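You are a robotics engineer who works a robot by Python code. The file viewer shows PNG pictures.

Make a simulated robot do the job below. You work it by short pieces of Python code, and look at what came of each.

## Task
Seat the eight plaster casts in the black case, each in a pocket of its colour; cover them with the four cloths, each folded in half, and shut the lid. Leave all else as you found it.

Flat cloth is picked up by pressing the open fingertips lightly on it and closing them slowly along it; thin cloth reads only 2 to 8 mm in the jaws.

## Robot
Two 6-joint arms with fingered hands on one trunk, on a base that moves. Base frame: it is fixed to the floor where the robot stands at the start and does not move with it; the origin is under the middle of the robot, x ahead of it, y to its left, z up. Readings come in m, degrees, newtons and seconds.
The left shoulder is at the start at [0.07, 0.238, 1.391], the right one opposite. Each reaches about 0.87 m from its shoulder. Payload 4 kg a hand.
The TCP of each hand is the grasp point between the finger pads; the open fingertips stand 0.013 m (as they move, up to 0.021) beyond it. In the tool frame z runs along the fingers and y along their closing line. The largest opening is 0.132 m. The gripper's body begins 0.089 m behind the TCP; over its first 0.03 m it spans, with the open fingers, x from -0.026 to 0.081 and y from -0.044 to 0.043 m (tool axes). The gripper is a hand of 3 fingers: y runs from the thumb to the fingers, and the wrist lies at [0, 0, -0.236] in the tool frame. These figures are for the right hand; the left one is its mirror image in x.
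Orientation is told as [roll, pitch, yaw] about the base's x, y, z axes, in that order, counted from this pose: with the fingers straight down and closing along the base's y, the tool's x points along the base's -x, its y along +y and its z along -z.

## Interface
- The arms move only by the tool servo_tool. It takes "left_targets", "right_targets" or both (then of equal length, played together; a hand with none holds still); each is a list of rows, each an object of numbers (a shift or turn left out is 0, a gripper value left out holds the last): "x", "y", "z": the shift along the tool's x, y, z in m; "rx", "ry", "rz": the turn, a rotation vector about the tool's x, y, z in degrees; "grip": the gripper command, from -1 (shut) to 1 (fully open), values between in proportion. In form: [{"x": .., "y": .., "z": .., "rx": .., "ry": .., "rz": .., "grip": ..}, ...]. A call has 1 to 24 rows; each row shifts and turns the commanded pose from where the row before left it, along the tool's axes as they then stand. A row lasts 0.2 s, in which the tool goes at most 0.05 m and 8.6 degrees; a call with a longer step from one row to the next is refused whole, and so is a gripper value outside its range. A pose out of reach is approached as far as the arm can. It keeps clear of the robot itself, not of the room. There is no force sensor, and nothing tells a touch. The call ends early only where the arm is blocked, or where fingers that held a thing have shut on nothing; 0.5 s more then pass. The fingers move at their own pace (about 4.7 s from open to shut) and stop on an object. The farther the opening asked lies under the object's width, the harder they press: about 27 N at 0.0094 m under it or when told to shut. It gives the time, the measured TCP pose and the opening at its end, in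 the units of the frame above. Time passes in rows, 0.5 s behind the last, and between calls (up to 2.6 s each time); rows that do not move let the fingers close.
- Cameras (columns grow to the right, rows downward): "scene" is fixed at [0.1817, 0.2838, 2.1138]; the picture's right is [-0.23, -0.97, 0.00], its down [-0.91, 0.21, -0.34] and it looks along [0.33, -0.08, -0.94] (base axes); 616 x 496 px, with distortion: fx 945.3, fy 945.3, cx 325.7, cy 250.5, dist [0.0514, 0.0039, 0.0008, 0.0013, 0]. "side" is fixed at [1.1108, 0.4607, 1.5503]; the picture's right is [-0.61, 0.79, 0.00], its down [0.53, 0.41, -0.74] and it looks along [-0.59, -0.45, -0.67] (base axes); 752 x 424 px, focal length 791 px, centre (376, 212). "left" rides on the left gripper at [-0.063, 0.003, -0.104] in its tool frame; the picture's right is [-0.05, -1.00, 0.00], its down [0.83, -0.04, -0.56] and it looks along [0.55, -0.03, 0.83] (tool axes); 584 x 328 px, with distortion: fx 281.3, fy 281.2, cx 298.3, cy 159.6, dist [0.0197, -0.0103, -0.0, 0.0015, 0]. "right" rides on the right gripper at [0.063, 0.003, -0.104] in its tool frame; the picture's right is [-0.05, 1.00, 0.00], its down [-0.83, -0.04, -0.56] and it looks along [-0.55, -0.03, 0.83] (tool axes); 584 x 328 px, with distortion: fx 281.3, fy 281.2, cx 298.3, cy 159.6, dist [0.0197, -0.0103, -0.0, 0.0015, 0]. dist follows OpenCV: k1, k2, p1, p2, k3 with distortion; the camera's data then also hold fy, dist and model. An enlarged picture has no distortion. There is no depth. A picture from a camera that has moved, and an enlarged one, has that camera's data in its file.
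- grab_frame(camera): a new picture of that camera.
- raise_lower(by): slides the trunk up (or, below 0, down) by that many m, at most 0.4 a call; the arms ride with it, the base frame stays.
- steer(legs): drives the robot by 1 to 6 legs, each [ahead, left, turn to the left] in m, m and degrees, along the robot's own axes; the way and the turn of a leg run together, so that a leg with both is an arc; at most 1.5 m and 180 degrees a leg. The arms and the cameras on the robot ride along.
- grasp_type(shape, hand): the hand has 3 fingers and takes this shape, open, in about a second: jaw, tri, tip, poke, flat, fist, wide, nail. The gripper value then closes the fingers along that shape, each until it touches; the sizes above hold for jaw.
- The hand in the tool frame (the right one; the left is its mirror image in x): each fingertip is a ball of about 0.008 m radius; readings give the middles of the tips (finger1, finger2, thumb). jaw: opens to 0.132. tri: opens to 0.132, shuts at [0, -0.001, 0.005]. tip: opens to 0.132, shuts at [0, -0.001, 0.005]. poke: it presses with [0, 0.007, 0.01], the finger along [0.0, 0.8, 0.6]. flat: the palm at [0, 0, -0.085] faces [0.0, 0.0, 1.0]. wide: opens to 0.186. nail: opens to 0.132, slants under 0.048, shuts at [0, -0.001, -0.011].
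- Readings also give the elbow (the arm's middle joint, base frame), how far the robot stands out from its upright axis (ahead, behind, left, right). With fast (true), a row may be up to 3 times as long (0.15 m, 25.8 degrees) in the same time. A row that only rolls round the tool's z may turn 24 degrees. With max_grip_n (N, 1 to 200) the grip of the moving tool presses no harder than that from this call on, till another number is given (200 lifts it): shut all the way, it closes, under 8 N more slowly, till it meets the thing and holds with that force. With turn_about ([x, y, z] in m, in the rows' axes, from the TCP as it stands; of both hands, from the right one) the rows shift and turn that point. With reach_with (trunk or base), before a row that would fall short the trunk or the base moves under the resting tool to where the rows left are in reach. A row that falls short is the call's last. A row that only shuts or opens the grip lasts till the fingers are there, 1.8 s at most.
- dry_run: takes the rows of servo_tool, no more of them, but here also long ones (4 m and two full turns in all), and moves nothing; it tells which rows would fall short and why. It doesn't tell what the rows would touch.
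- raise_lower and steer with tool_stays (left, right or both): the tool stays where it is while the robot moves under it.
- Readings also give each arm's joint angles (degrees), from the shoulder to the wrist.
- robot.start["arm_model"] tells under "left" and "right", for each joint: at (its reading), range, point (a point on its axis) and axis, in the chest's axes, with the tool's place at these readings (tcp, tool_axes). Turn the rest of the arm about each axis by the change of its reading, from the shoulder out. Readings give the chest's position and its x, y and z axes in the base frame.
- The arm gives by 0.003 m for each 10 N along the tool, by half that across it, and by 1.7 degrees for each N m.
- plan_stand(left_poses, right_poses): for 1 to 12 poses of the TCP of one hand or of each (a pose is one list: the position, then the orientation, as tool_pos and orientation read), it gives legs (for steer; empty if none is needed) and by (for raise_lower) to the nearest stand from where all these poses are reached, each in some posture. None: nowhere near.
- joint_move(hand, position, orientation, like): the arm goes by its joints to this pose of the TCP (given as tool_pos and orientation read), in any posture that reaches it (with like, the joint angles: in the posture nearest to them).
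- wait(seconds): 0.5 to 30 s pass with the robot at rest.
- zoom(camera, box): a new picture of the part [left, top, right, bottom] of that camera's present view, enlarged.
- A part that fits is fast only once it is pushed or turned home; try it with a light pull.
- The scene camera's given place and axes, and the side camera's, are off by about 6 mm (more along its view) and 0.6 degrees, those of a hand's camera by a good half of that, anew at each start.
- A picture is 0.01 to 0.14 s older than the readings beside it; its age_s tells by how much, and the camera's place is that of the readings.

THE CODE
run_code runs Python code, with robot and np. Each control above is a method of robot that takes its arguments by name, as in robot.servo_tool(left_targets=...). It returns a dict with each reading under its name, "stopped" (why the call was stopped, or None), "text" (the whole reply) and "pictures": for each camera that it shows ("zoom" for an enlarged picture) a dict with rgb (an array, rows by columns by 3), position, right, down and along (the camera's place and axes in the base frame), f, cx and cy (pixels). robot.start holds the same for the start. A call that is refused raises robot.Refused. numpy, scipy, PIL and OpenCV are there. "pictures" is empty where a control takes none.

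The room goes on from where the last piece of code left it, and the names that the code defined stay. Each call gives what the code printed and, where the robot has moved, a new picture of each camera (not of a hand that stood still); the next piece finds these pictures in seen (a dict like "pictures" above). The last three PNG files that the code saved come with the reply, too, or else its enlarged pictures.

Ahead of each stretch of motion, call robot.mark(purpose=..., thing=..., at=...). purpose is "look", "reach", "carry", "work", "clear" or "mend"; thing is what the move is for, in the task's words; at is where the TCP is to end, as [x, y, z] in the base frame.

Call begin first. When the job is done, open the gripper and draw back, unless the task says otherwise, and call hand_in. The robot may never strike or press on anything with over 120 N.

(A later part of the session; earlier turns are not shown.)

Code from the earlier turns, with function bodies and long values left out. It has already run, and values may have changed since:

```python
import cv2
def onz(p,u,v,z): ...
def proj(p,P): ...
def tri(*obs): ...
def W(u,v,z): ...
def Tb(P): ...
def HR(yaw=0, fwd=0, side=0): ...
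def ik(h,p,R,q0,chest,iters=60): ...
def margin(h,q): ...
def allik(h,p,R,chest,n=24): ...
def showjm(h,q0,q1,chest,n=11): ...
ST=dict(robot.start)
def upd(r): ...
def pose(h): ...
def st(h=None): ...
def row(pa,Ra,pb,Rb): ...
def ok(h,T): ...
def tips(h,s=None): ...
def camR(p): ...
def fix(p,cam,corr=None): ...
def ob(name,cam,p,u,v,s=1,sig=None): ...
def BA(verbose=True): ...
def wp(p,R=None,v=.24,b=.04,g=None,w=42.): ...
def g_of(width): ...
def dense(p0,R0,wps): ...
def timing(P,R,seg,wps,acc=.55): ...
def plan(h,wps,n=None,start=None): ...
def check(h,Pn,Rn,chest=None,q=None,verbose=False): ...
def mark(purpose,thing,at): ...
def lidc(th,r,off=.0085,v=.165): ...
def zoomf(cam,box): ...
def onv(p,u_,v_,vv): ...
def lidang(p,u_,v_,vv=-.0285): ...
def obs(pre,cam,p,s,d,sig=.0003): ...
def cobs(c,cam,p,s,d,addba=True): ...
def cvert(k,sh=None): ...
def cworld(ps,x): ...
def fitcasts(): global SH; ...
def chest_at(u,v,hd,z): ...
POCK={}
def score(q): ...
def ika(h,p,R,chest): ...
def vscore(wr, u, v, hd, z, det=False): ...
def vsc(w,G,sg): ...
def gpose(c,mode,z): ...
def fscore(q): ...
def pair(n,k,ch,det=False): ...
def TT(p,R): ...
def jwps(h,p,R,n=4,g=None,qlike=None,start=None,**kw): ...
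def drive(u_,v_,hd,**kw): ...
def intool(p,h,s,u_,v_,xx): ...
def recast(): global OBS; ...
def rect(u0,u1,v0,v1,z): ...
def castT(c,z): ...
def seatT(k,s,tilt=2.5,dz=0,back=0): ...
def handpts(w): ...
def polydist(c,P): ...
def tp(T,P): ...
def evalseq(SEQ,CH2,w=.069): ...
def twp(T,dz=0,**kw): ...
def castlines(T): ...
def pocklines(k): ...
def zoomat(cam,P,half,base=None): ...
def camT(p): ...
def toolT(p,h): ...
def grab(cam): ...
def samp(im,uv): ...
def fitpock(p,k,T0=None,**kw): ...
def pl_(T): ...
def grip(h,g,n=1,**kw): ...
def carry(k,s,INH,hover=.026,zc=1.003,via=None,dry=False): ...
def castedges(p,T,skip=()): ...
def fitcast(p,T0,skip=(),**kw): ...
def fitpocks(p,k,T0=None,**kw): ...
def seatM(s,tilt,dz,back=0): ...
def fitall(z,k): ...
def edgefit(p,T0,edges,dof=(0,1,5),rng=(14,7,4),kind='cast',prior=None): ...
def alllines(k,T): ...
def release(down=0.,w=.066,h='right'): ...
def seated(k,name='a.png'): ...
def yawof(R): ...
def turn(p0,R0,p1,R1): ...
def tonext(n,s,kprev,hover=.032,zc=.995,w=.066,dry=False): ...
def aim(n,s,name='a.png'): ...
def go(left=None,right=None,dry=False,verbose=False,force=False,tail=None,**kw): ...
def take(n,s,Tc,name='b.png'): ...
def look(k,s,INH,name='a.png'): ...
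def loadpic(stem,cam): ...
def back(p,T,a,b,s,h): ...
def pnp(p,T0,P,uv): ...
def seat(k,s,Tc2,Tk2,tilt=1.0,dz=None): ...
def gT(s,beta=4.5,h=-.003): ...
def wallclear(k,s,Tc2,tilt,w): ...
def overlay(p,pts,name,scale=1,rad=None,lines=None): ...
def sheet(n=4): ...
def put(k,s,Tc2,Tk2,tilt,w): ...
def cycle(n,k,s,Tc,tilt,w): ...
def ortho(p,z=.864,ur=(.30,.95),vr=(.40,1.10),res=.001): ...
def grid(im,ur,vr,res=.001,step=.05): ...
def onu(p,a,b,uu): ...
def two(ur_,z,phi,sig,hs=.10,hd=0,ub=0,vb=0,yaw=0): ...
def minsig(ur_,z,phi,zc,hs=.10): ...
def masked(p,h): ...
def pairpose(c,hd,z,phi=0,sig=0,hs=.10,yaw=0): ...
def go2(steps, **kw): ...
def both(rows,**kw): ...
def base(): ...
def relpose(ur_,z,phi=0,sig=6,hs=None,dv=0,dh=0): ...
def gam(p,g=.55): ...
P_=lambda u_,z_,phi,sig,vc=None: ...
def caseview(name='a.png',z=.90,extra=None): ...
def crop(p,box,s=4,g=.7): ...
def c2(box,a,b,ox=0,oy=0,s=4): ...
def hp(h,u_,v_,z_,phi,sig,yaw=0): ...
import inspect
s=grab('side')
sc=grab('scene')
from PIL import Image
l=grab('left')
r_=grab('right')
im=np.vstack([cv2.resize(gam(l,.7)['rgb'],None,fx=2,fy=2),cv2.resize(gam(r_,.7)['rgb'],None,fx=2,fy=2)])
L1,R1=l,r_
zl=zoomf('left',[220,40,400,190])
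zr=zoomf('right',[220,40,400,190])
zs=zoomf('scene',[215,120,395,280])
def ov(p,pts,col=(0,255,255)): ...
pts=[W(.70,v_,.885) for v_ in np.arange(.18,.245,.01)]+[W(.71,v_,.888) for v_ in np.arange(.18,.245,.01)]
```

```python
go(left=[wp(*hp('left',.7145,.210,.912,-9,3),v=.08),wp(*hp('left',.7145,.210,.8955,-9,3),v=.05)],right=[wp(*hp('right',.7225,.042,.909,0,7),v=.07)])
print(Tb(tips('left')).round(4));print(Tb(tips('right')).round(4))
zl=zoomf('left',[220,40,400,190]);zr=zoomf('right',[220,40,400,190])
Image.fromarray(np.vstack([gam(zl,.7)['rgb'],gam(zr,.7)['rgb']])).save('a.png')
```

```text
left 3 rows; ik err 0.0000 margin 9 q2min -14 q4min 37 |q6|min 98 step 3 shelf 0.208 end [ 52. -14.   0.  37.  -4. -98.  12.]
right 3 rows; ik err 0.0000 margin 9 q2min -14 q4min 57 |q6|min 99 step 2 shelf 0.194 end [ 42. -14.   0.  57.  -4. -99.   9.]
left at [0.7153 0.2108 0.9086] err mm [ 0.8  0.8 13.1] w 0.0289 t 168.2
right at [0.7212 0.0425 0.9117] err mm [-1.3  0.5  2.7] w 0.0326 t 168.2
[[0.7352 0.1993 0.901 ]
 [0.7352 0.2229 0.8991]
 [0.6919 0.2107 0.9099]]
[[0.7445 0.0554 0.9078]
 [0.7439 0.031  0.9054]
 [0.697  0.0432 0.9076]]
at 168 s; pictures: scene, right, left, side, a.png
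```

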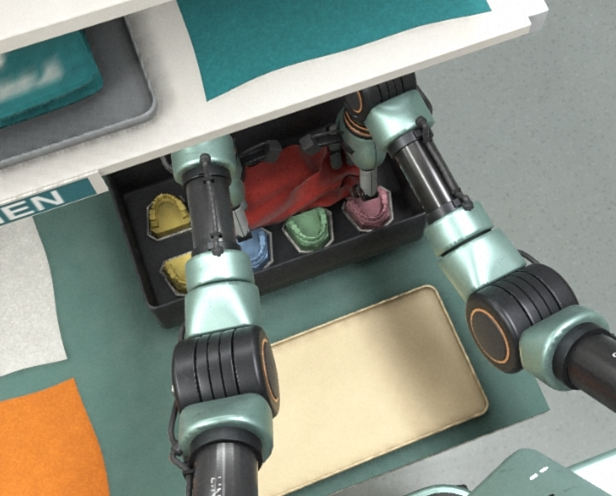

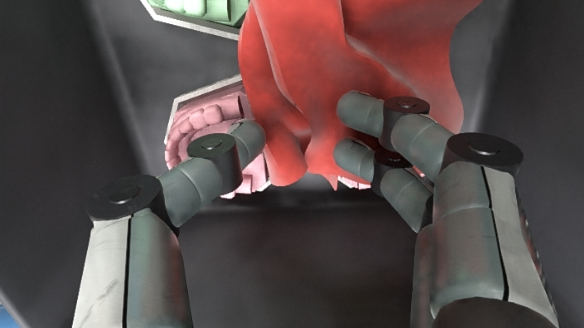

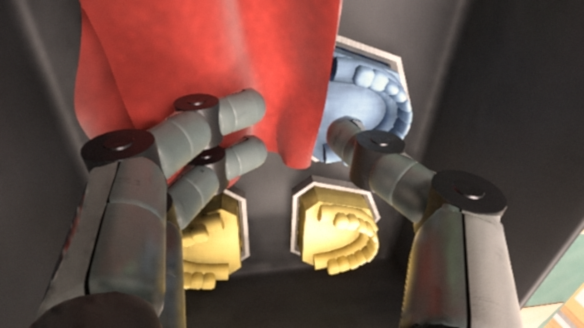

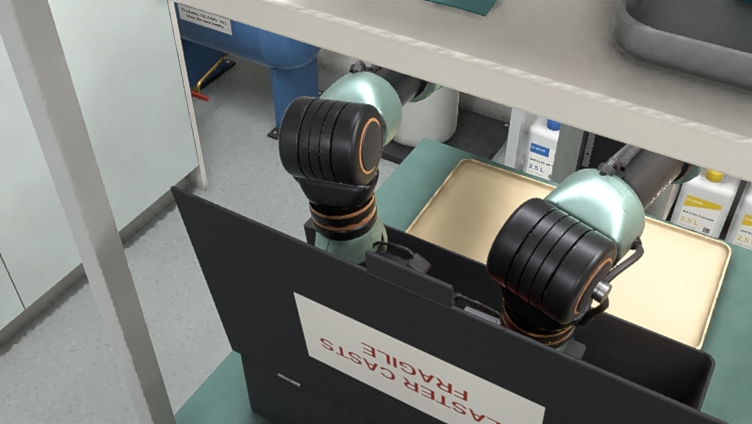

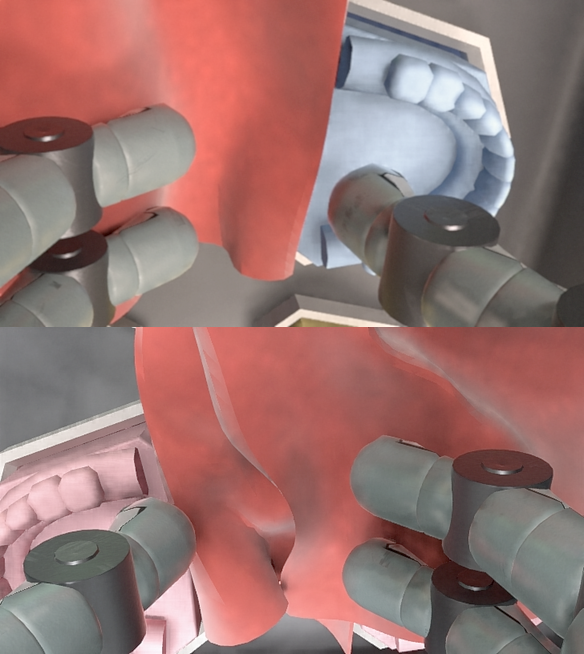

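```python
L2,R2=fix(seen['left'],'left'),fix(seen['right'],'right');ZL2,ZR2=zl,zr
print(robot.dry_run(left_targets=[dict(z=-0.001)])['text'])
```

```text
every row is in reach
left fingertips at the last pose, as now bent (base frame): [[0.704, 0.288, 0.889], [0.701, 0.312, 0.888], [0.66, 0.295, 0.898]]
at 168 s; pictures: scene, side
```

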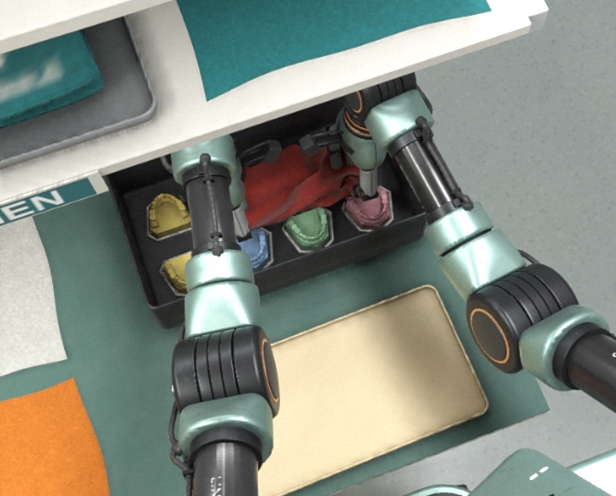

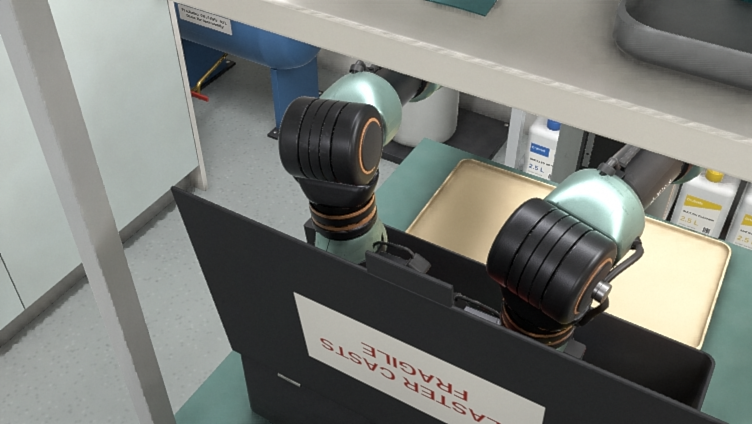

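```python
pl,Rl=hp('left',.7145,.210,.8955,-9,3);pr,Rr=hp('right',.7225,.042,.909,0,7)
def shiftrow(R,d,**k):
    t=R.T@np.array(d);return dict(x=float(t[0]),y=float(t[1]),z=float(t[2]),**k)
upd(robot.servo_tool(left_targets=[shiftrow(Rl,[0,0,.0165])],right_targets=[shiftrow(Rr,[0,0,.003])]));st()
print(Tb(tips('left')).round(4));print(Tb(tips('right')).round(4))
zl=zoomf('left',[220,40,400,190]);zr=zoomf('right',[220,40,400,190])
Image.fromarray(np.vstack([gam(zl,.7)['rgb'],gam(zr,.7)['rgb']])).save('a.png')
```

```text
left T [0.7146 0.2094 0.9116] ori [-9.5, -3.0, -82.6] w 0.0233 q [50.7, -14.4, 0.0, 42.1, -4.3, -102.2, 11.4]
right T [0.7235 0.0417 0.9122] ori [0.1, 7.0, -83.1] w 0.0329 q [41.4, -14.2, 0.0, 59.2, -3.8, -99.9, 8.7]
t 169.0 base [0.0933, 0.1398, 7.0] chest [0.097, 0.1415, 1.3296]
[[0.7346 0.1979 0.9041]
 [0.7346 0.2215 0.9021]
 [0.693  0.2094 0.9098]]
[[0.7468 0.0546 0.9083]
 [0.7462 0.0302 0.9059]
 [0.698  0.0421 0.9085]]
at 169 s; pictures: scene, left, side, a.png
```

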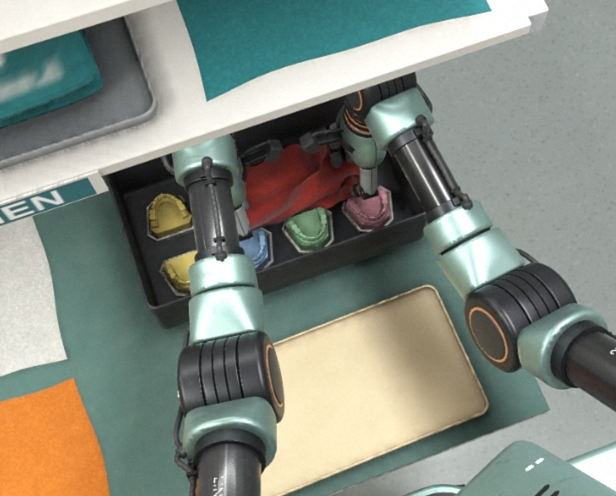

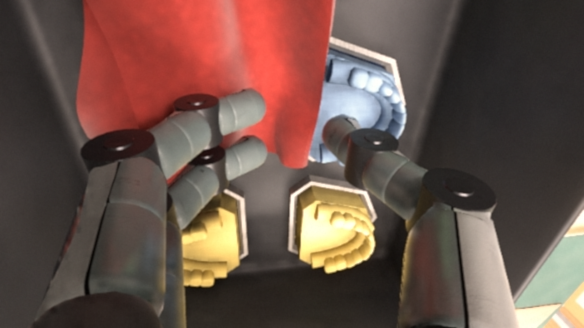

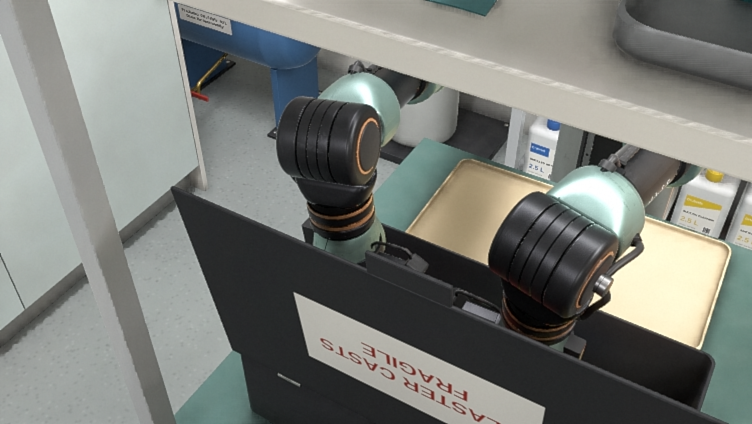

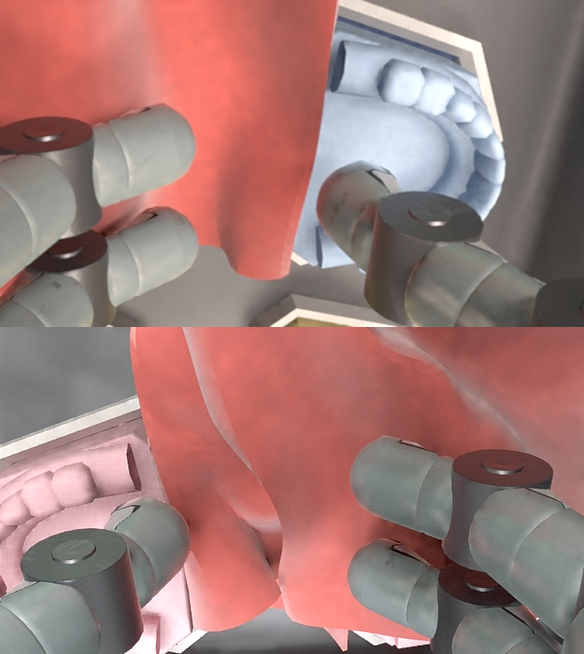

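```python
Rr=hp('right',.7225,.042,.909,0,7)[1]
rows=[shiftrow(Rr,[0,0,-.0004],grip=-1.),shiftrow(Rr,[0,0,-.0003]),shiftrow(Rr,[0,0,-.0008]),shiftrow(Rr,[0,0,-.0015]),shiftrow(Rr,[0,0,-.0015]),dict(grip=-1.),dict(grip=-1.)]
r=upd(robot.servo_tool(right_targets=rows));print(r['stopped']);st()
print(Tb(tips('right')).round(4))
zr=zoomf('right',[220,40,400,190]);zs=zoomf('scene',[215,120,395,280])
Image.fromarray(gam(zr,.7)['rgb']).save('a.png');Image.fromarray(gam(zs,.7)['rgb']).save('b.png')
```

```text
None
left T [0.7146 0.2096 0.912 ] ori [-9.3, -3.0, -82.6] w 0.0252 q [50.6, -14.4, 0.0, 42.3, -4.3, -102.1, 11.4]
right T [0.7229 0.0419 0.9078] ori [0.1, 7.0, -83.0] w 0.0 q [41.2, -14.1, 0.0, 58.6, -3.8, -99.3, 8.7]
t 171.7 base [0.0932, 0.1398, 7.0] chest [0.0967, 0.1416, 1.3299]
[[0.7247 0.0544 0.9063]
 [0.7236 0.0307 0.9026]
 [0.7234 0.0414 0.9068]]
at 172 s; pictures: scene, right, side, a.png, b.png
```

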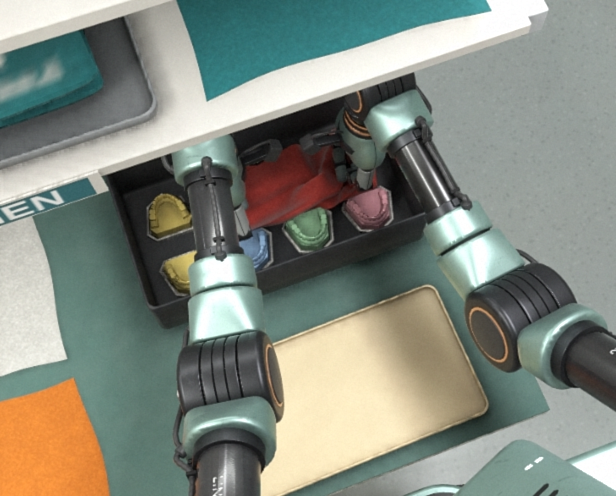

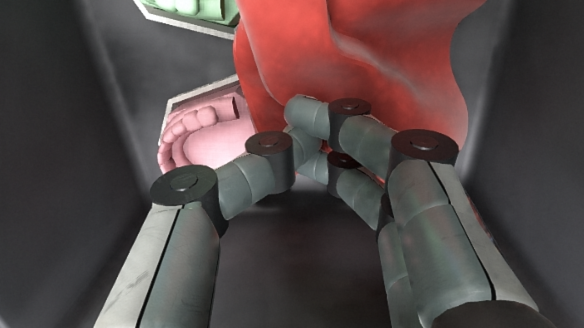

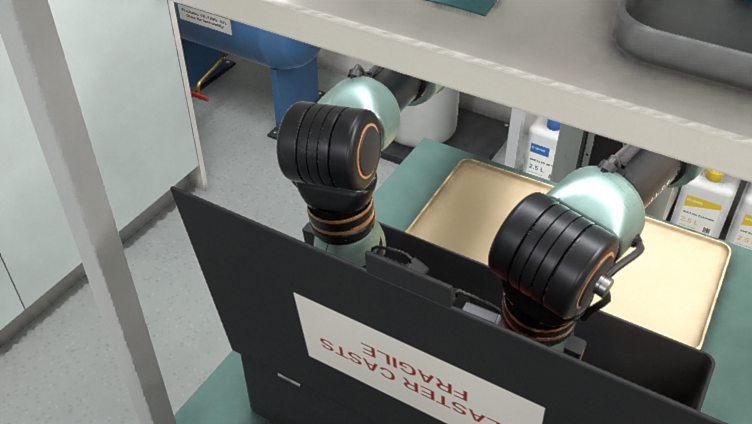

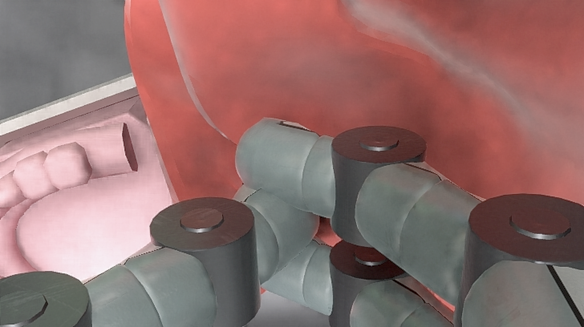

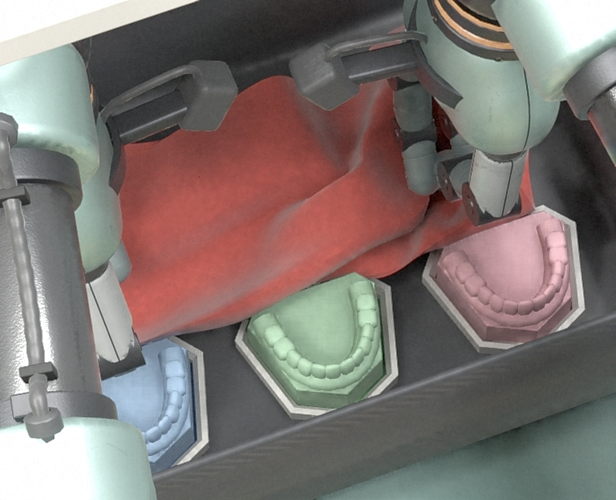

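```python
zr=zoomf('right',[290,0,500,180])
pts=[W(.766+a,.037+b,.903) for a,b in[(-.02,0),(.02,.012),(.02,-.012),(0,0)]]
im=ov(zr,pts)
for k_ in POCK:
    P=castlines(castT(POCK[k_],.90))[0]
    if Tb(P).mean(0)[1]<.16 and Tb(P).mean(0)[0]>.72:
        cv2.polylines(im,[np.array([np.ravel(proj(zr,p)) for p in P]).astype(np.int32)],False,(255,255,0),1)
Image.fromarray(im).save('a.png')
im=ov(R1,pts)
for k_ in POCK:
    P=castlines(castT(POCK[k_],.90))[0]
    if Tb(P).mean(0)[1]<.16:
        cv2.polylines(im,[np.array([np.ravel(proj(R1,p)) for p in P]).astype(np.int32)],False,(255,255,0),1)
Image.fromarray(cv2.resize(im,None,fx=2,fy=2)).save('b.png')
go(right=[wp(*hp('right',.728,.040,.93,0,5),g=g_of(.024),v=.1),wp(*hp('right',.766,.037,.928,1,2),v=.1),wp(*hp('right',.766,.037,.914,1,1),v=.05)],left=[wp(*hp('left',.72,.215,.95,-4,6)),wp(*hp('left',.73,.26,1.0,8,10),g=g_of(.04))],dry=True)
```

```text
left 5 rows; ik err 0.0000 margin 5 q2min -14 q4min 46 |q6|min 103 step 12 shelf 0.125 end [  40.   -9.    0.   78.    3. -110.    6.]
right 5 rows; ik err 0.0000 margin 9 q2min -14 q4min 33 |q6|min 89 step 9 shelf 0.190 end [ 56. -14.   0.  33.  -7. -89.  12.]
every row is in reach
left fingertips at the last pose, as now bent (base frame): [[0.714, 0.339, 1.001], [0.711, 0.363, 0.997], [0.67, 0.345, 0.993]]
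right fingertips at the last pose, as now bent (base frame): [[0.756, 0.145, 0.911], [0.758, 0.121, 0.91], [0.756, 0.133, 0.913]]
at 172 s; pictures: scene, side, a.png, b.png
```

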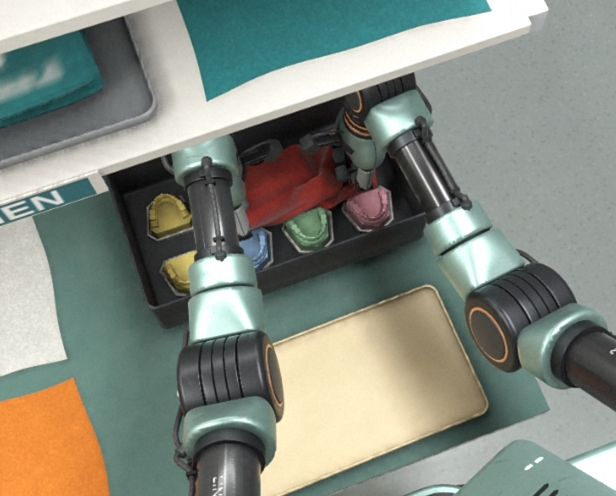

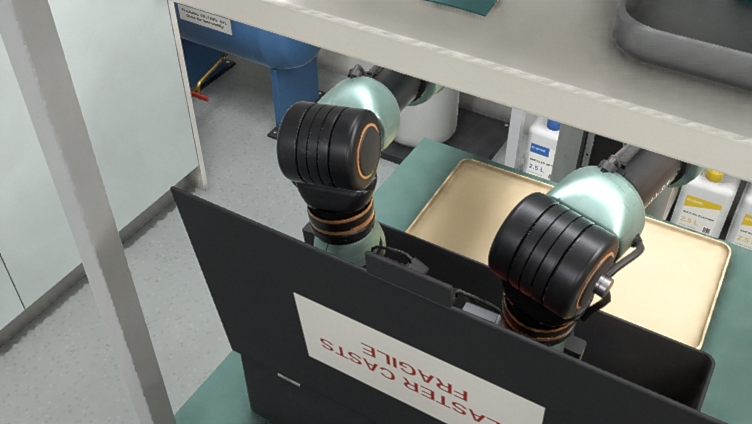

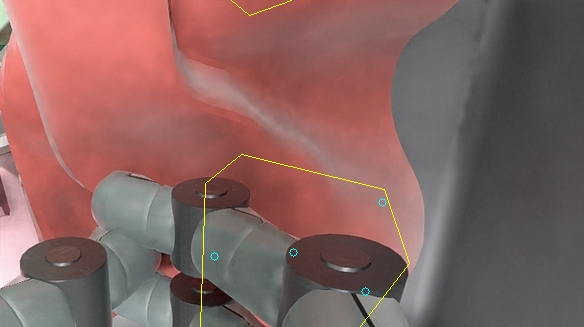

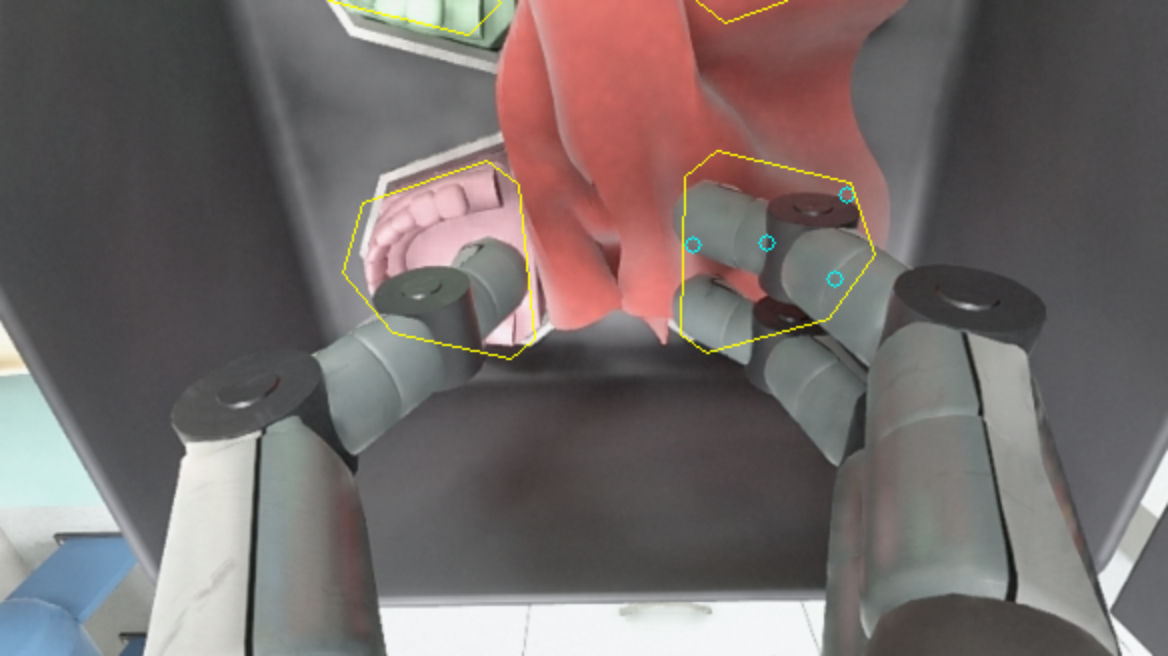

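```python
mark('mend','red cloth',W(.766,.036,.914))
go(right=[wp(*hp('right',.728,.040,.93,0,5),g=g_of(.024),v=.1),wp(*hp('right',.766,.036,.928,1,2),v=.1),wp(*hp('right',.766,.036,.916,1,1),v=.04)],left=[wp(*hp('left',.72,.215,.95,-4,6)),wp(*hp('left',.73,.27,1.02,10,12),g=g_of(.04))])
print(Tb(tips('right')).round(4))
zr=zoomf('right',[220,20,460,200])
Image.fromarray(gam(zr,.7)['rgb']).save('a.png')
```

```text
left 5 rows; ik err 0.0000 margin 4 q2min -14 q4min 47 |q6|min 104 step 13 shelf 0.107 end [  40.   -6.    0.   82.    7. -111.    6.]
right 5 rows; ik err 0.0000 margin 8 q2min -15 q4min 34 |q6|min 89 step 10 shelf 0.190 end [ 56. -14.   0.  34.  -7. -89.  11.]
left at [0.7299 0.2698 1.0204] err mm [-0.1 -0.2  0.4] w 0.0392 t 173.9
right at [0.7659 0.0357 0.9159] err mm [-0.1 -0.3 -0.1] w 0.0229 t 173.9
[[0.7859 0.0473 0.9109]
 [0.7861 0.0244 0.9113]
 [0.7457 0.0359 0.9112]]
at 174 s; pictures: scene, right, left, side, a.png
```

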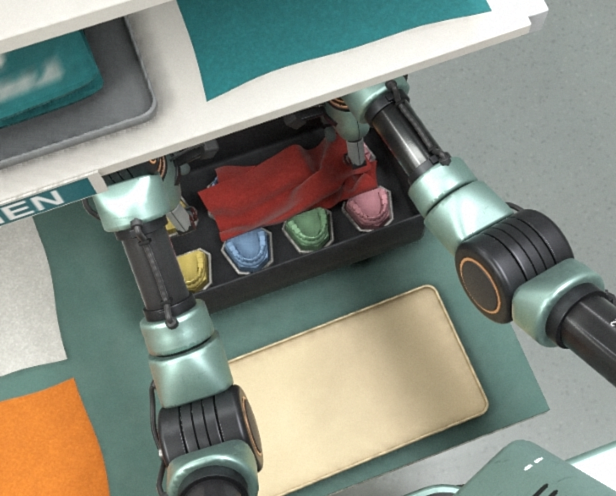

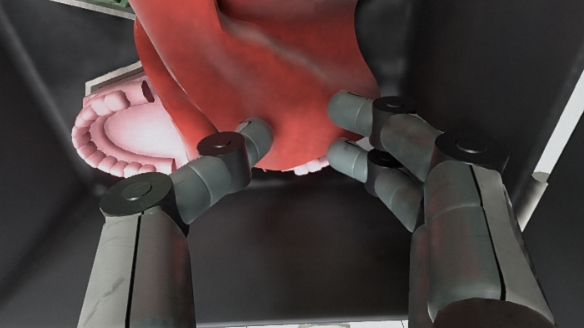

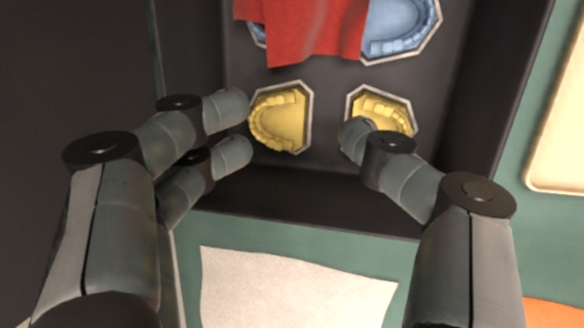

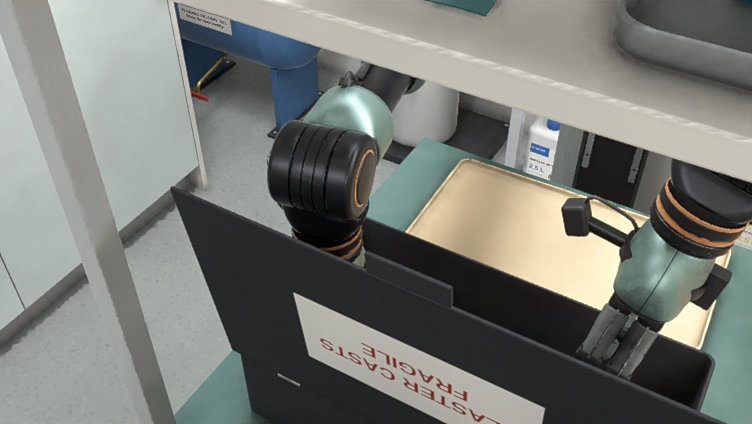

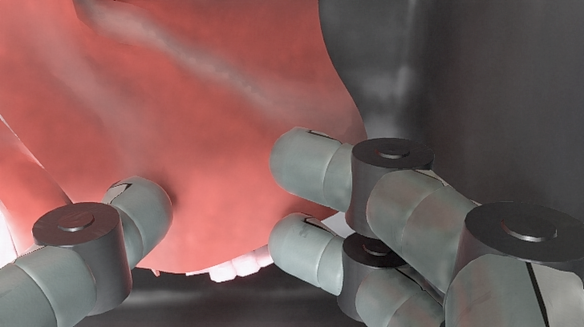

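```python
go(right=[wp(*hp('right',.766,.039,.9132,1,1),v=.03)])
print(Tb(tips('right')).round(4),ST['right_fingertips'],ST['right_orientation'])
zr=zoomf('right',[220,20,460,200])
Image.fromarray(gam(zr,.7)['rgb']).save('a.png')
```

```text
right 1 rows; ik err 0.0000 margin 9 q2min -14 q4min 32 |q6|min 88 step 0 shelf 0.205 end [ 56. -14.   0.  32.  -7. -88.  12.]
right at [0.766  0.0389 0.9145] err mm [ 0.  -0.1  1.3] w 0.0229 t 174.5
[[0.786  0.0507 0.9097]
 [0.7863 0.0278 0.9099]
 [0.7458 0.039  0.9098]] [[0.0116, 0.0199, 0.0055], [-0.0113, 0.0201, 0.0048], [0.0001, -0.0203, 0.0043]] [1.2, 1.2, -82.5]
at 175 s; pictures: scene, right, side, a.png
```

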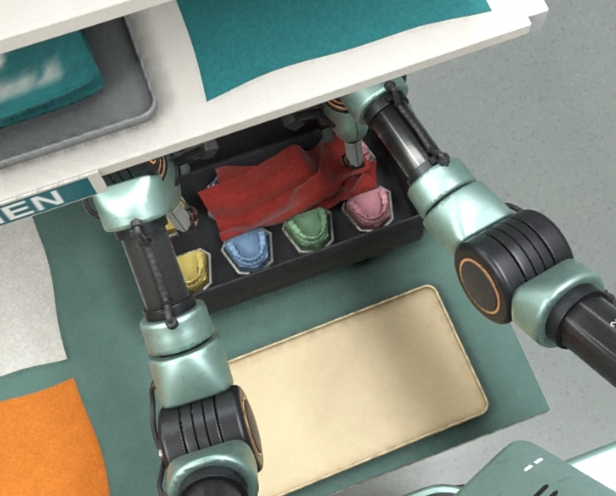

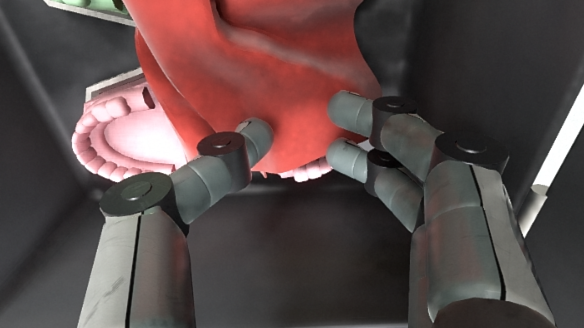

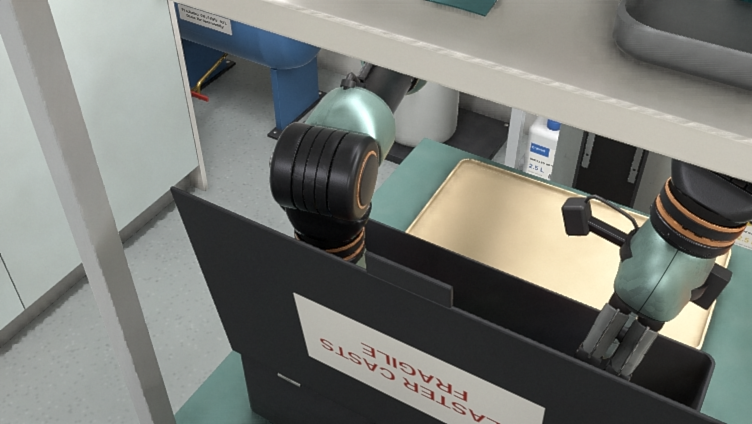

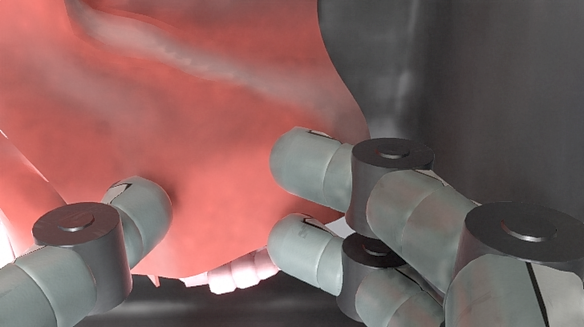

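```python
r=grip('right',-1,2);print(r['stopped']);st()
zr=zoomf('right',[220,20,460,200])
Image.fromarray(gam(zr,.7)['rgb']).save('a.png')
```

```text
right w 0.0 t 176.5 [[0.0118, 0.0044, 0.0065], [-0.0125, -0.0049, 0.0007], [-0.0003, -0.0075, 0.003]]
None
left T [0.7293 0.2695 1.0207] ori [10.6, -11.4, -84.9] w 0.0392 q [39.2, -7.1, 0.0, 83.9, 5.7, -112.0, 5.7]
right T [0.7656 0.0394 0.9147] ori [1.1, 1.3, -82.5] w 0.0 q [54.2, -14.2, 0.0, 36.9, -7.2, -90.4, 10.9]
t 176.5 base [0.0932, 0.1398, 7.0] chest [0.0961, 0.1419, 1.3299]
at 177 s; pictures: scene, right, side, a.png
```

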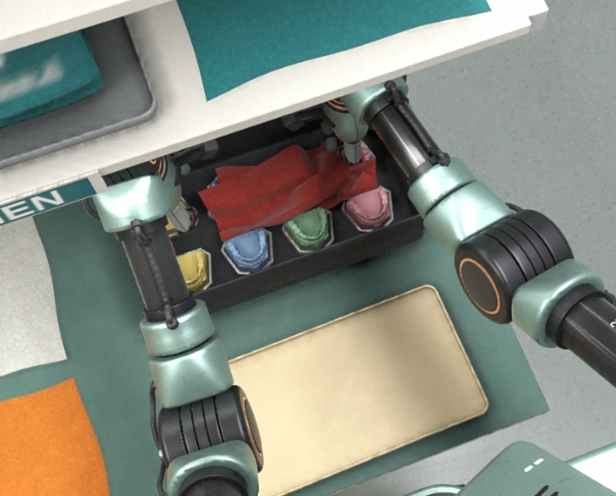

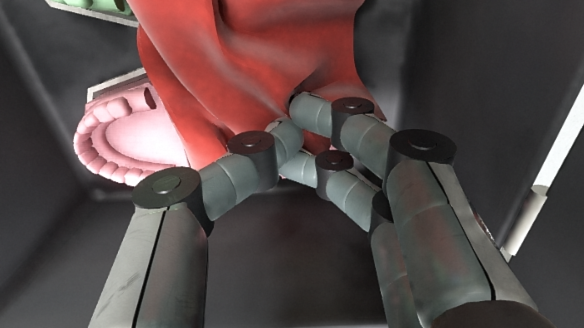

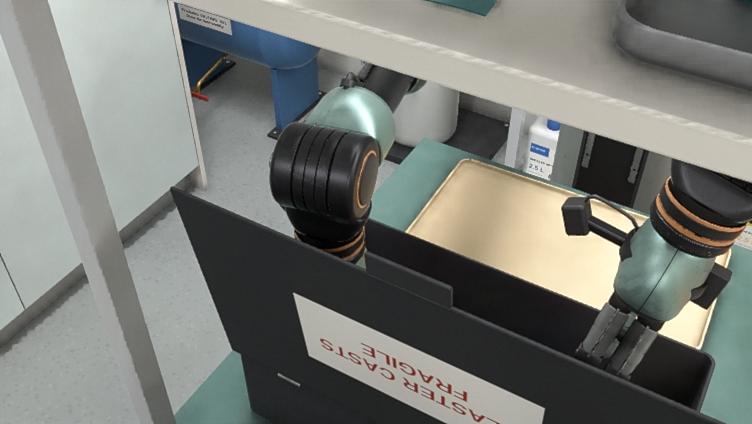

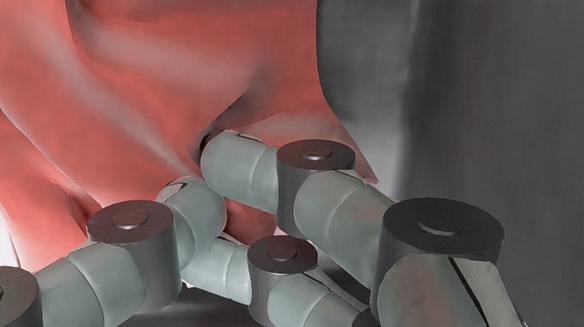

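```python
mark('mend','red cloth',W(.74,.045,1.0))
go(right=[wp(*hp('right',.763,.040,.94,2,3),v=.08),wp(*hp('right',.745,.045,1.0,10,8),v=.15)])
print(Tb(tips('right')).round(4),ST['right_fingertips'])
zs=zoomf('scene',[180,90,440,300])
Image.fromarray(gam(zs,.7)['rgb']).save('a.png')
```

```text
right 5 rows; ik err 0.0000 margin 7 q2min -16 q4min 39 |q6|min 92 step 12 shelf 0.124 end [  42.  -16.    0.   72.   -6. -104.    7.]
right at [0.7448 0.0447 0.9991] err mm [-0.2 -0.3 -0.9] w 0.0 t 178.8
[[0.7499 0.0573 0.9951]
 [0.7404 0.0324 0.9959]
 [0.7392 0.0454 0.9947]] [[0.0118, 0.0044, 0.0065], [-0.0125, -0.0049, 0.0007], [0.0002, -0.0062, 0.0034]]
at 179 s; pictures: scene, right, side, a.png
```

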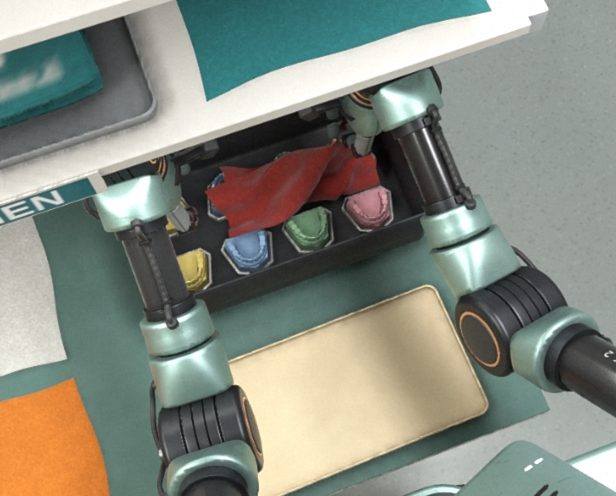

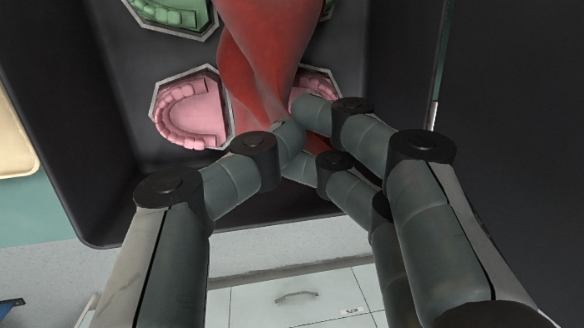

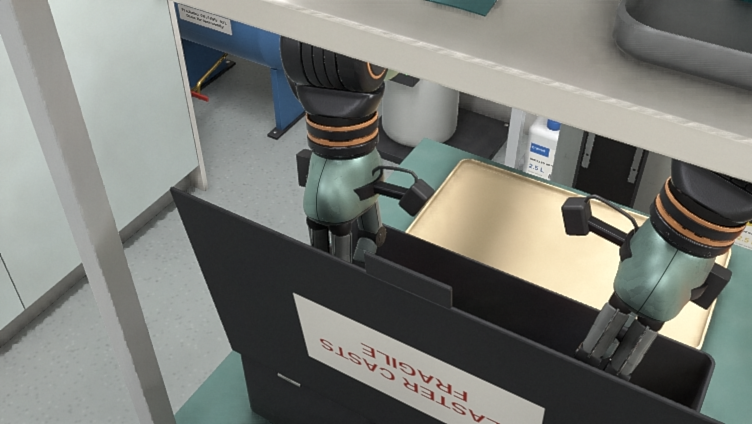

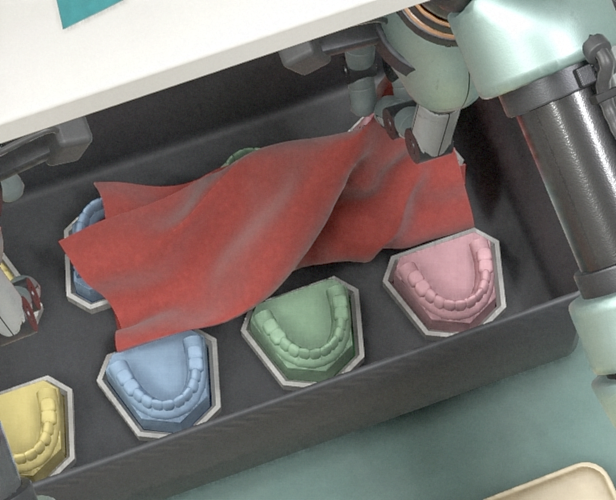

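```python
zs=zoomf('scene',[185,150,305,260]);l=grab('left');zl=zoomf('left',[200,0,400,112])
Image.fromarray(gam(zs,.7)['rgb']).save('a.png');Image.fromarray(gam(zl,.7)['rgb']).save('b.png');print(zs['rgb'].shape,zl['rgb'].shape)
```

```text
(500, 616, 3) (327, 584, 3)
at 180 s; pictures: a.png, b.png
```

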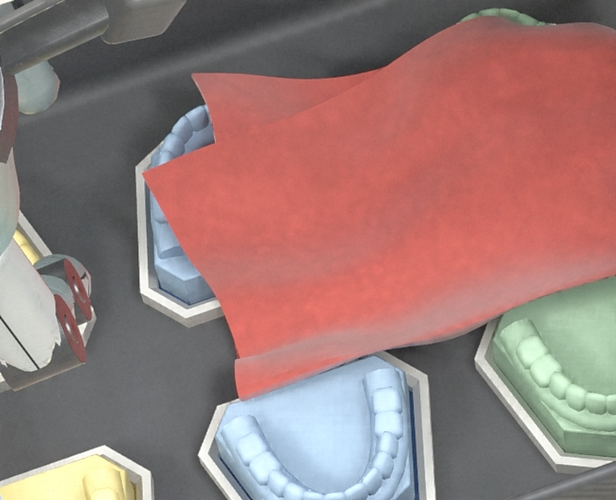

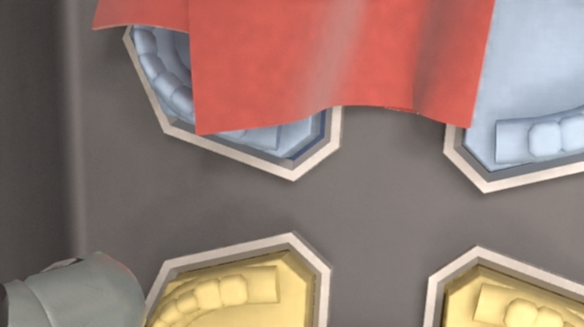

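```python
for n,a,b in[('upper',(144,174),(197,134)),('lower',(191,73),(93,29)),('cross',(215,143),(189,33)),('crease',(238,362),(468,127))]:
    o=tri((zs,*a),(zl,*b));print(n,Tb(o[0]).round(4) if isinstance(o,tuple) else Tb(o).round(4),o[1] if isinstance(o,tuple) else '')
for px in[(250,128),(300,118),(330,107),(415,110)]: print(px,Tb(onz(zl,*px,.903)).round(4))
print(Tb(castlines(castT(POCK[list(POCK)[0]],.90))[0]).round(3),list(POCK))
```

```text
upper [0.7747 0.2329 0.9085] [0.001, 0.001]
lower [0.7994 0.2092 0.9149] [0.0009, 0.0009]
cross [0.7749 0.2096 0.9138] [0.0011, 0.0011]
crease [0.7042 0.2271 0.9134] [0.0, 0.0]
(250, 128) [0.7613 0.2298 0.903 ]
(300, 118) [0.7479 0.2268 0.903 ]
(330, 107) [0.74   0.2238 0.903 ]
(415, 110) [0.7179 0.2235 0.903 ]
[[0.699 0.008 0.9  ]
 [0.691 0.001 0.9  ]
 [0.656 0.011 0.9  ]
 [0.646 0.032 0.9  ]
 [0.656 0.052 0.9  ]
 [0.691 0.062 0.9  ]
 [0.7   0.055 0.9  ]
 [0.699 0.008 0.9  ]] ['Pf', 'Pb', 'Gf', 'Gb', 'Bf', 'Bb', 'Yf', 'Yb']
at 180 s; pictures: none, as the robot has not moved
```

```python
go(right=[wp(*hp('right',.735,.055,1.09,36,16)),wp(*hp('right',.72,.065,1.20,65,24),v=.15)],dry=True,verbose=True)
```

```text
[0.744 0.046 1.008] [  40.  -17.    0.   77.   -7. -104.    6.] 0.0 0.118
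[0.741 0.048 1.03 ] [  37.  -18.    0.   85.   -7. -103.    3.] 0.0 0.105
[0.739 0.051 1.057] [  33.  -20.    0.   95.   -7. -101.    0.] 0.0 0.092
[0.735 0.054 1.085] [ 30. -22.   0. 103.  -6. -98.  -3.] 0.0 0.082
[0.732 0.057 1.113] [ 27. -24.   0. 109.  -5. -95.  -7.] 0.0 0.077
[0.728 0.06  1.142] [ 24. -25.   0. 115.  -3. -91. -11.] 0.0 0.08
[0.724 0.062 1.17 ] [ 22. -27.   0. 119.  -0. -87. -16.] 0.0 0.089
[0.721 0.064 1.192] [ 20. -27.   0. 122.   2. -84. -19.] 0.0 0.096
[0.72  0.065 1.2  ] [ 20. -28.   0. 123.   4. -83. -20.] 0.0 0.099
right 9 rows; ik err 0.0000 margin -5 q2min -28 q4min 77 |q6|min 83 step 9 shelf 0.077 end [ 20. -28.   0. 123.   4. -83. -20.]
right hand would fall short: row 1, 2, 3, 4, 5, 6, 7, 8, 9 (row 1: the arm would meet the robot's body; short by 0.007 m and 2.0 degrees; the last pose is in reach with the trunk moved by -0.25 m; with reach_with the robot looks for a place from which the rows are in reach)
right fingertips at the last pose, as now bent (base frame): [[0.703, 0.168, 1.199], [0.711, 0.145, 1.194], [0.706, 0.156, 1.198]]
at 180 s; pictures: scene, side
```

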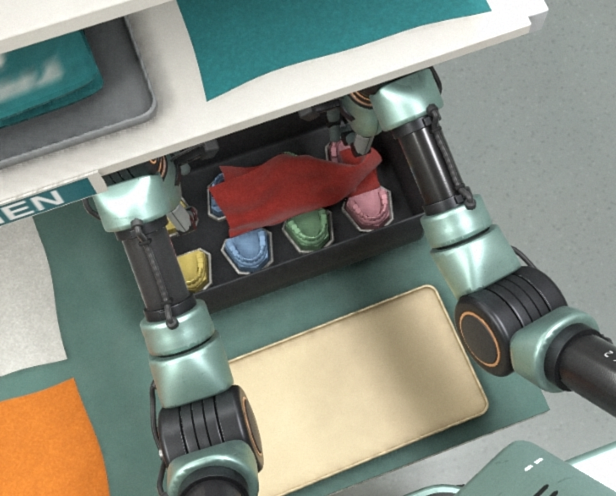

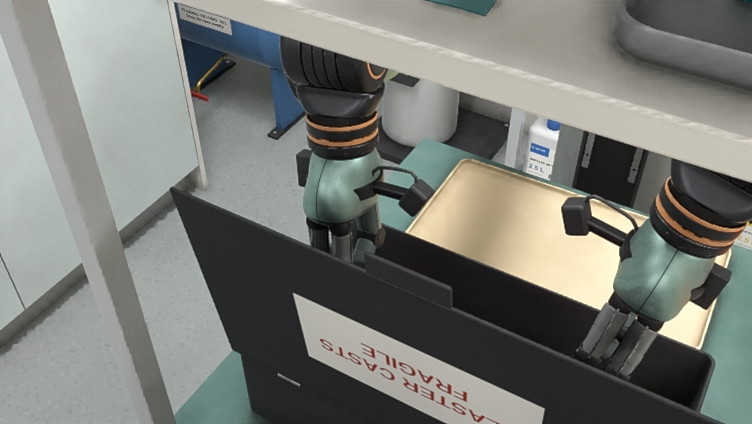

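```python
zs=zoomf('scene',[180,90,440,300]);r_=grab('right')
Image.fromarray(gam(zs,.7)['rgb']).save('a.png');Image.fromarray(cv2.resize(gam(r_,.7)['rgb'],None,fx=2,fy=2)).save('b.png')
print({k:v for k,v in r_.items() if k not in('rgb',)}.keys())
```

```text
dict_keys(['position', 'right', 'down', 'along', 'f', 'cx', 'cy', 'fy', 'dist', 'model', 'age_s', 'raw', 'fixed'])
at 180 s; pictures: a.png, b.png
```

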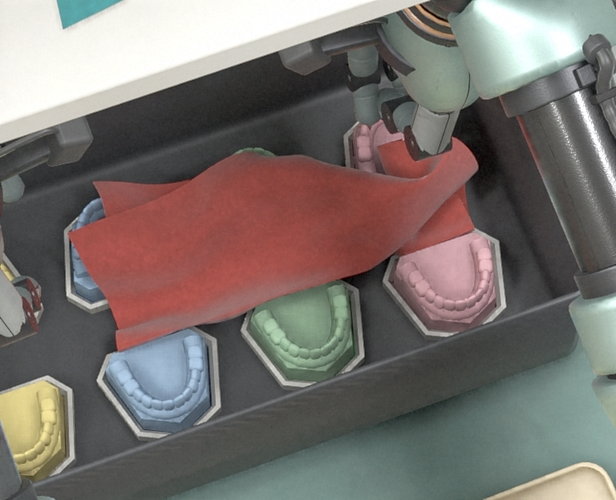

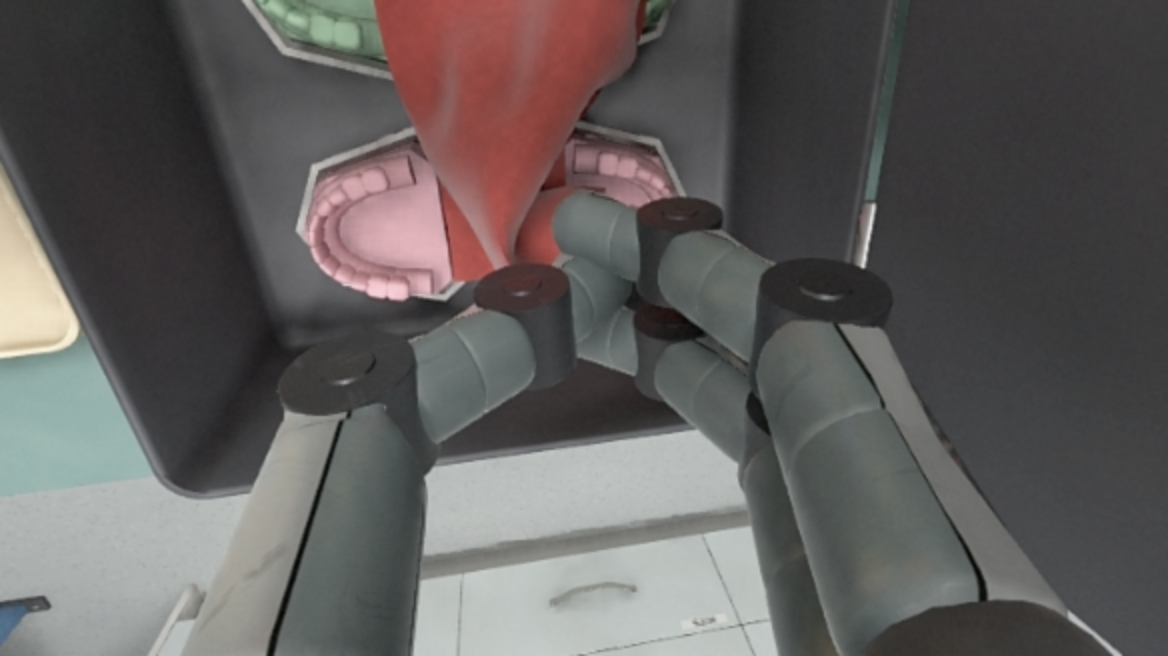

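```python
upd(robot.wait(seconds=1.0));print(ST['right_fingertips'],ST['right_gripper_width'],ST['t'])
zs=zoomf('scene',[180,90,440,300]);r_=grab('right')
Image.fromarray(gam(zs,.7)['rgb']).save('a.png');Image.fromarray(cv2.resize(gam(r_,.7)['rgb'],None,fx=2,fy=2)).save('b.png')
```

```text
[[0.0121, 0.0031, 0.005], [-0.012, -0.0008, 0.0021], [0.0006, -0.006, 0.001]] 0.0 181.4
at 181 s; pictures: scene, side, a.png, b.png
```

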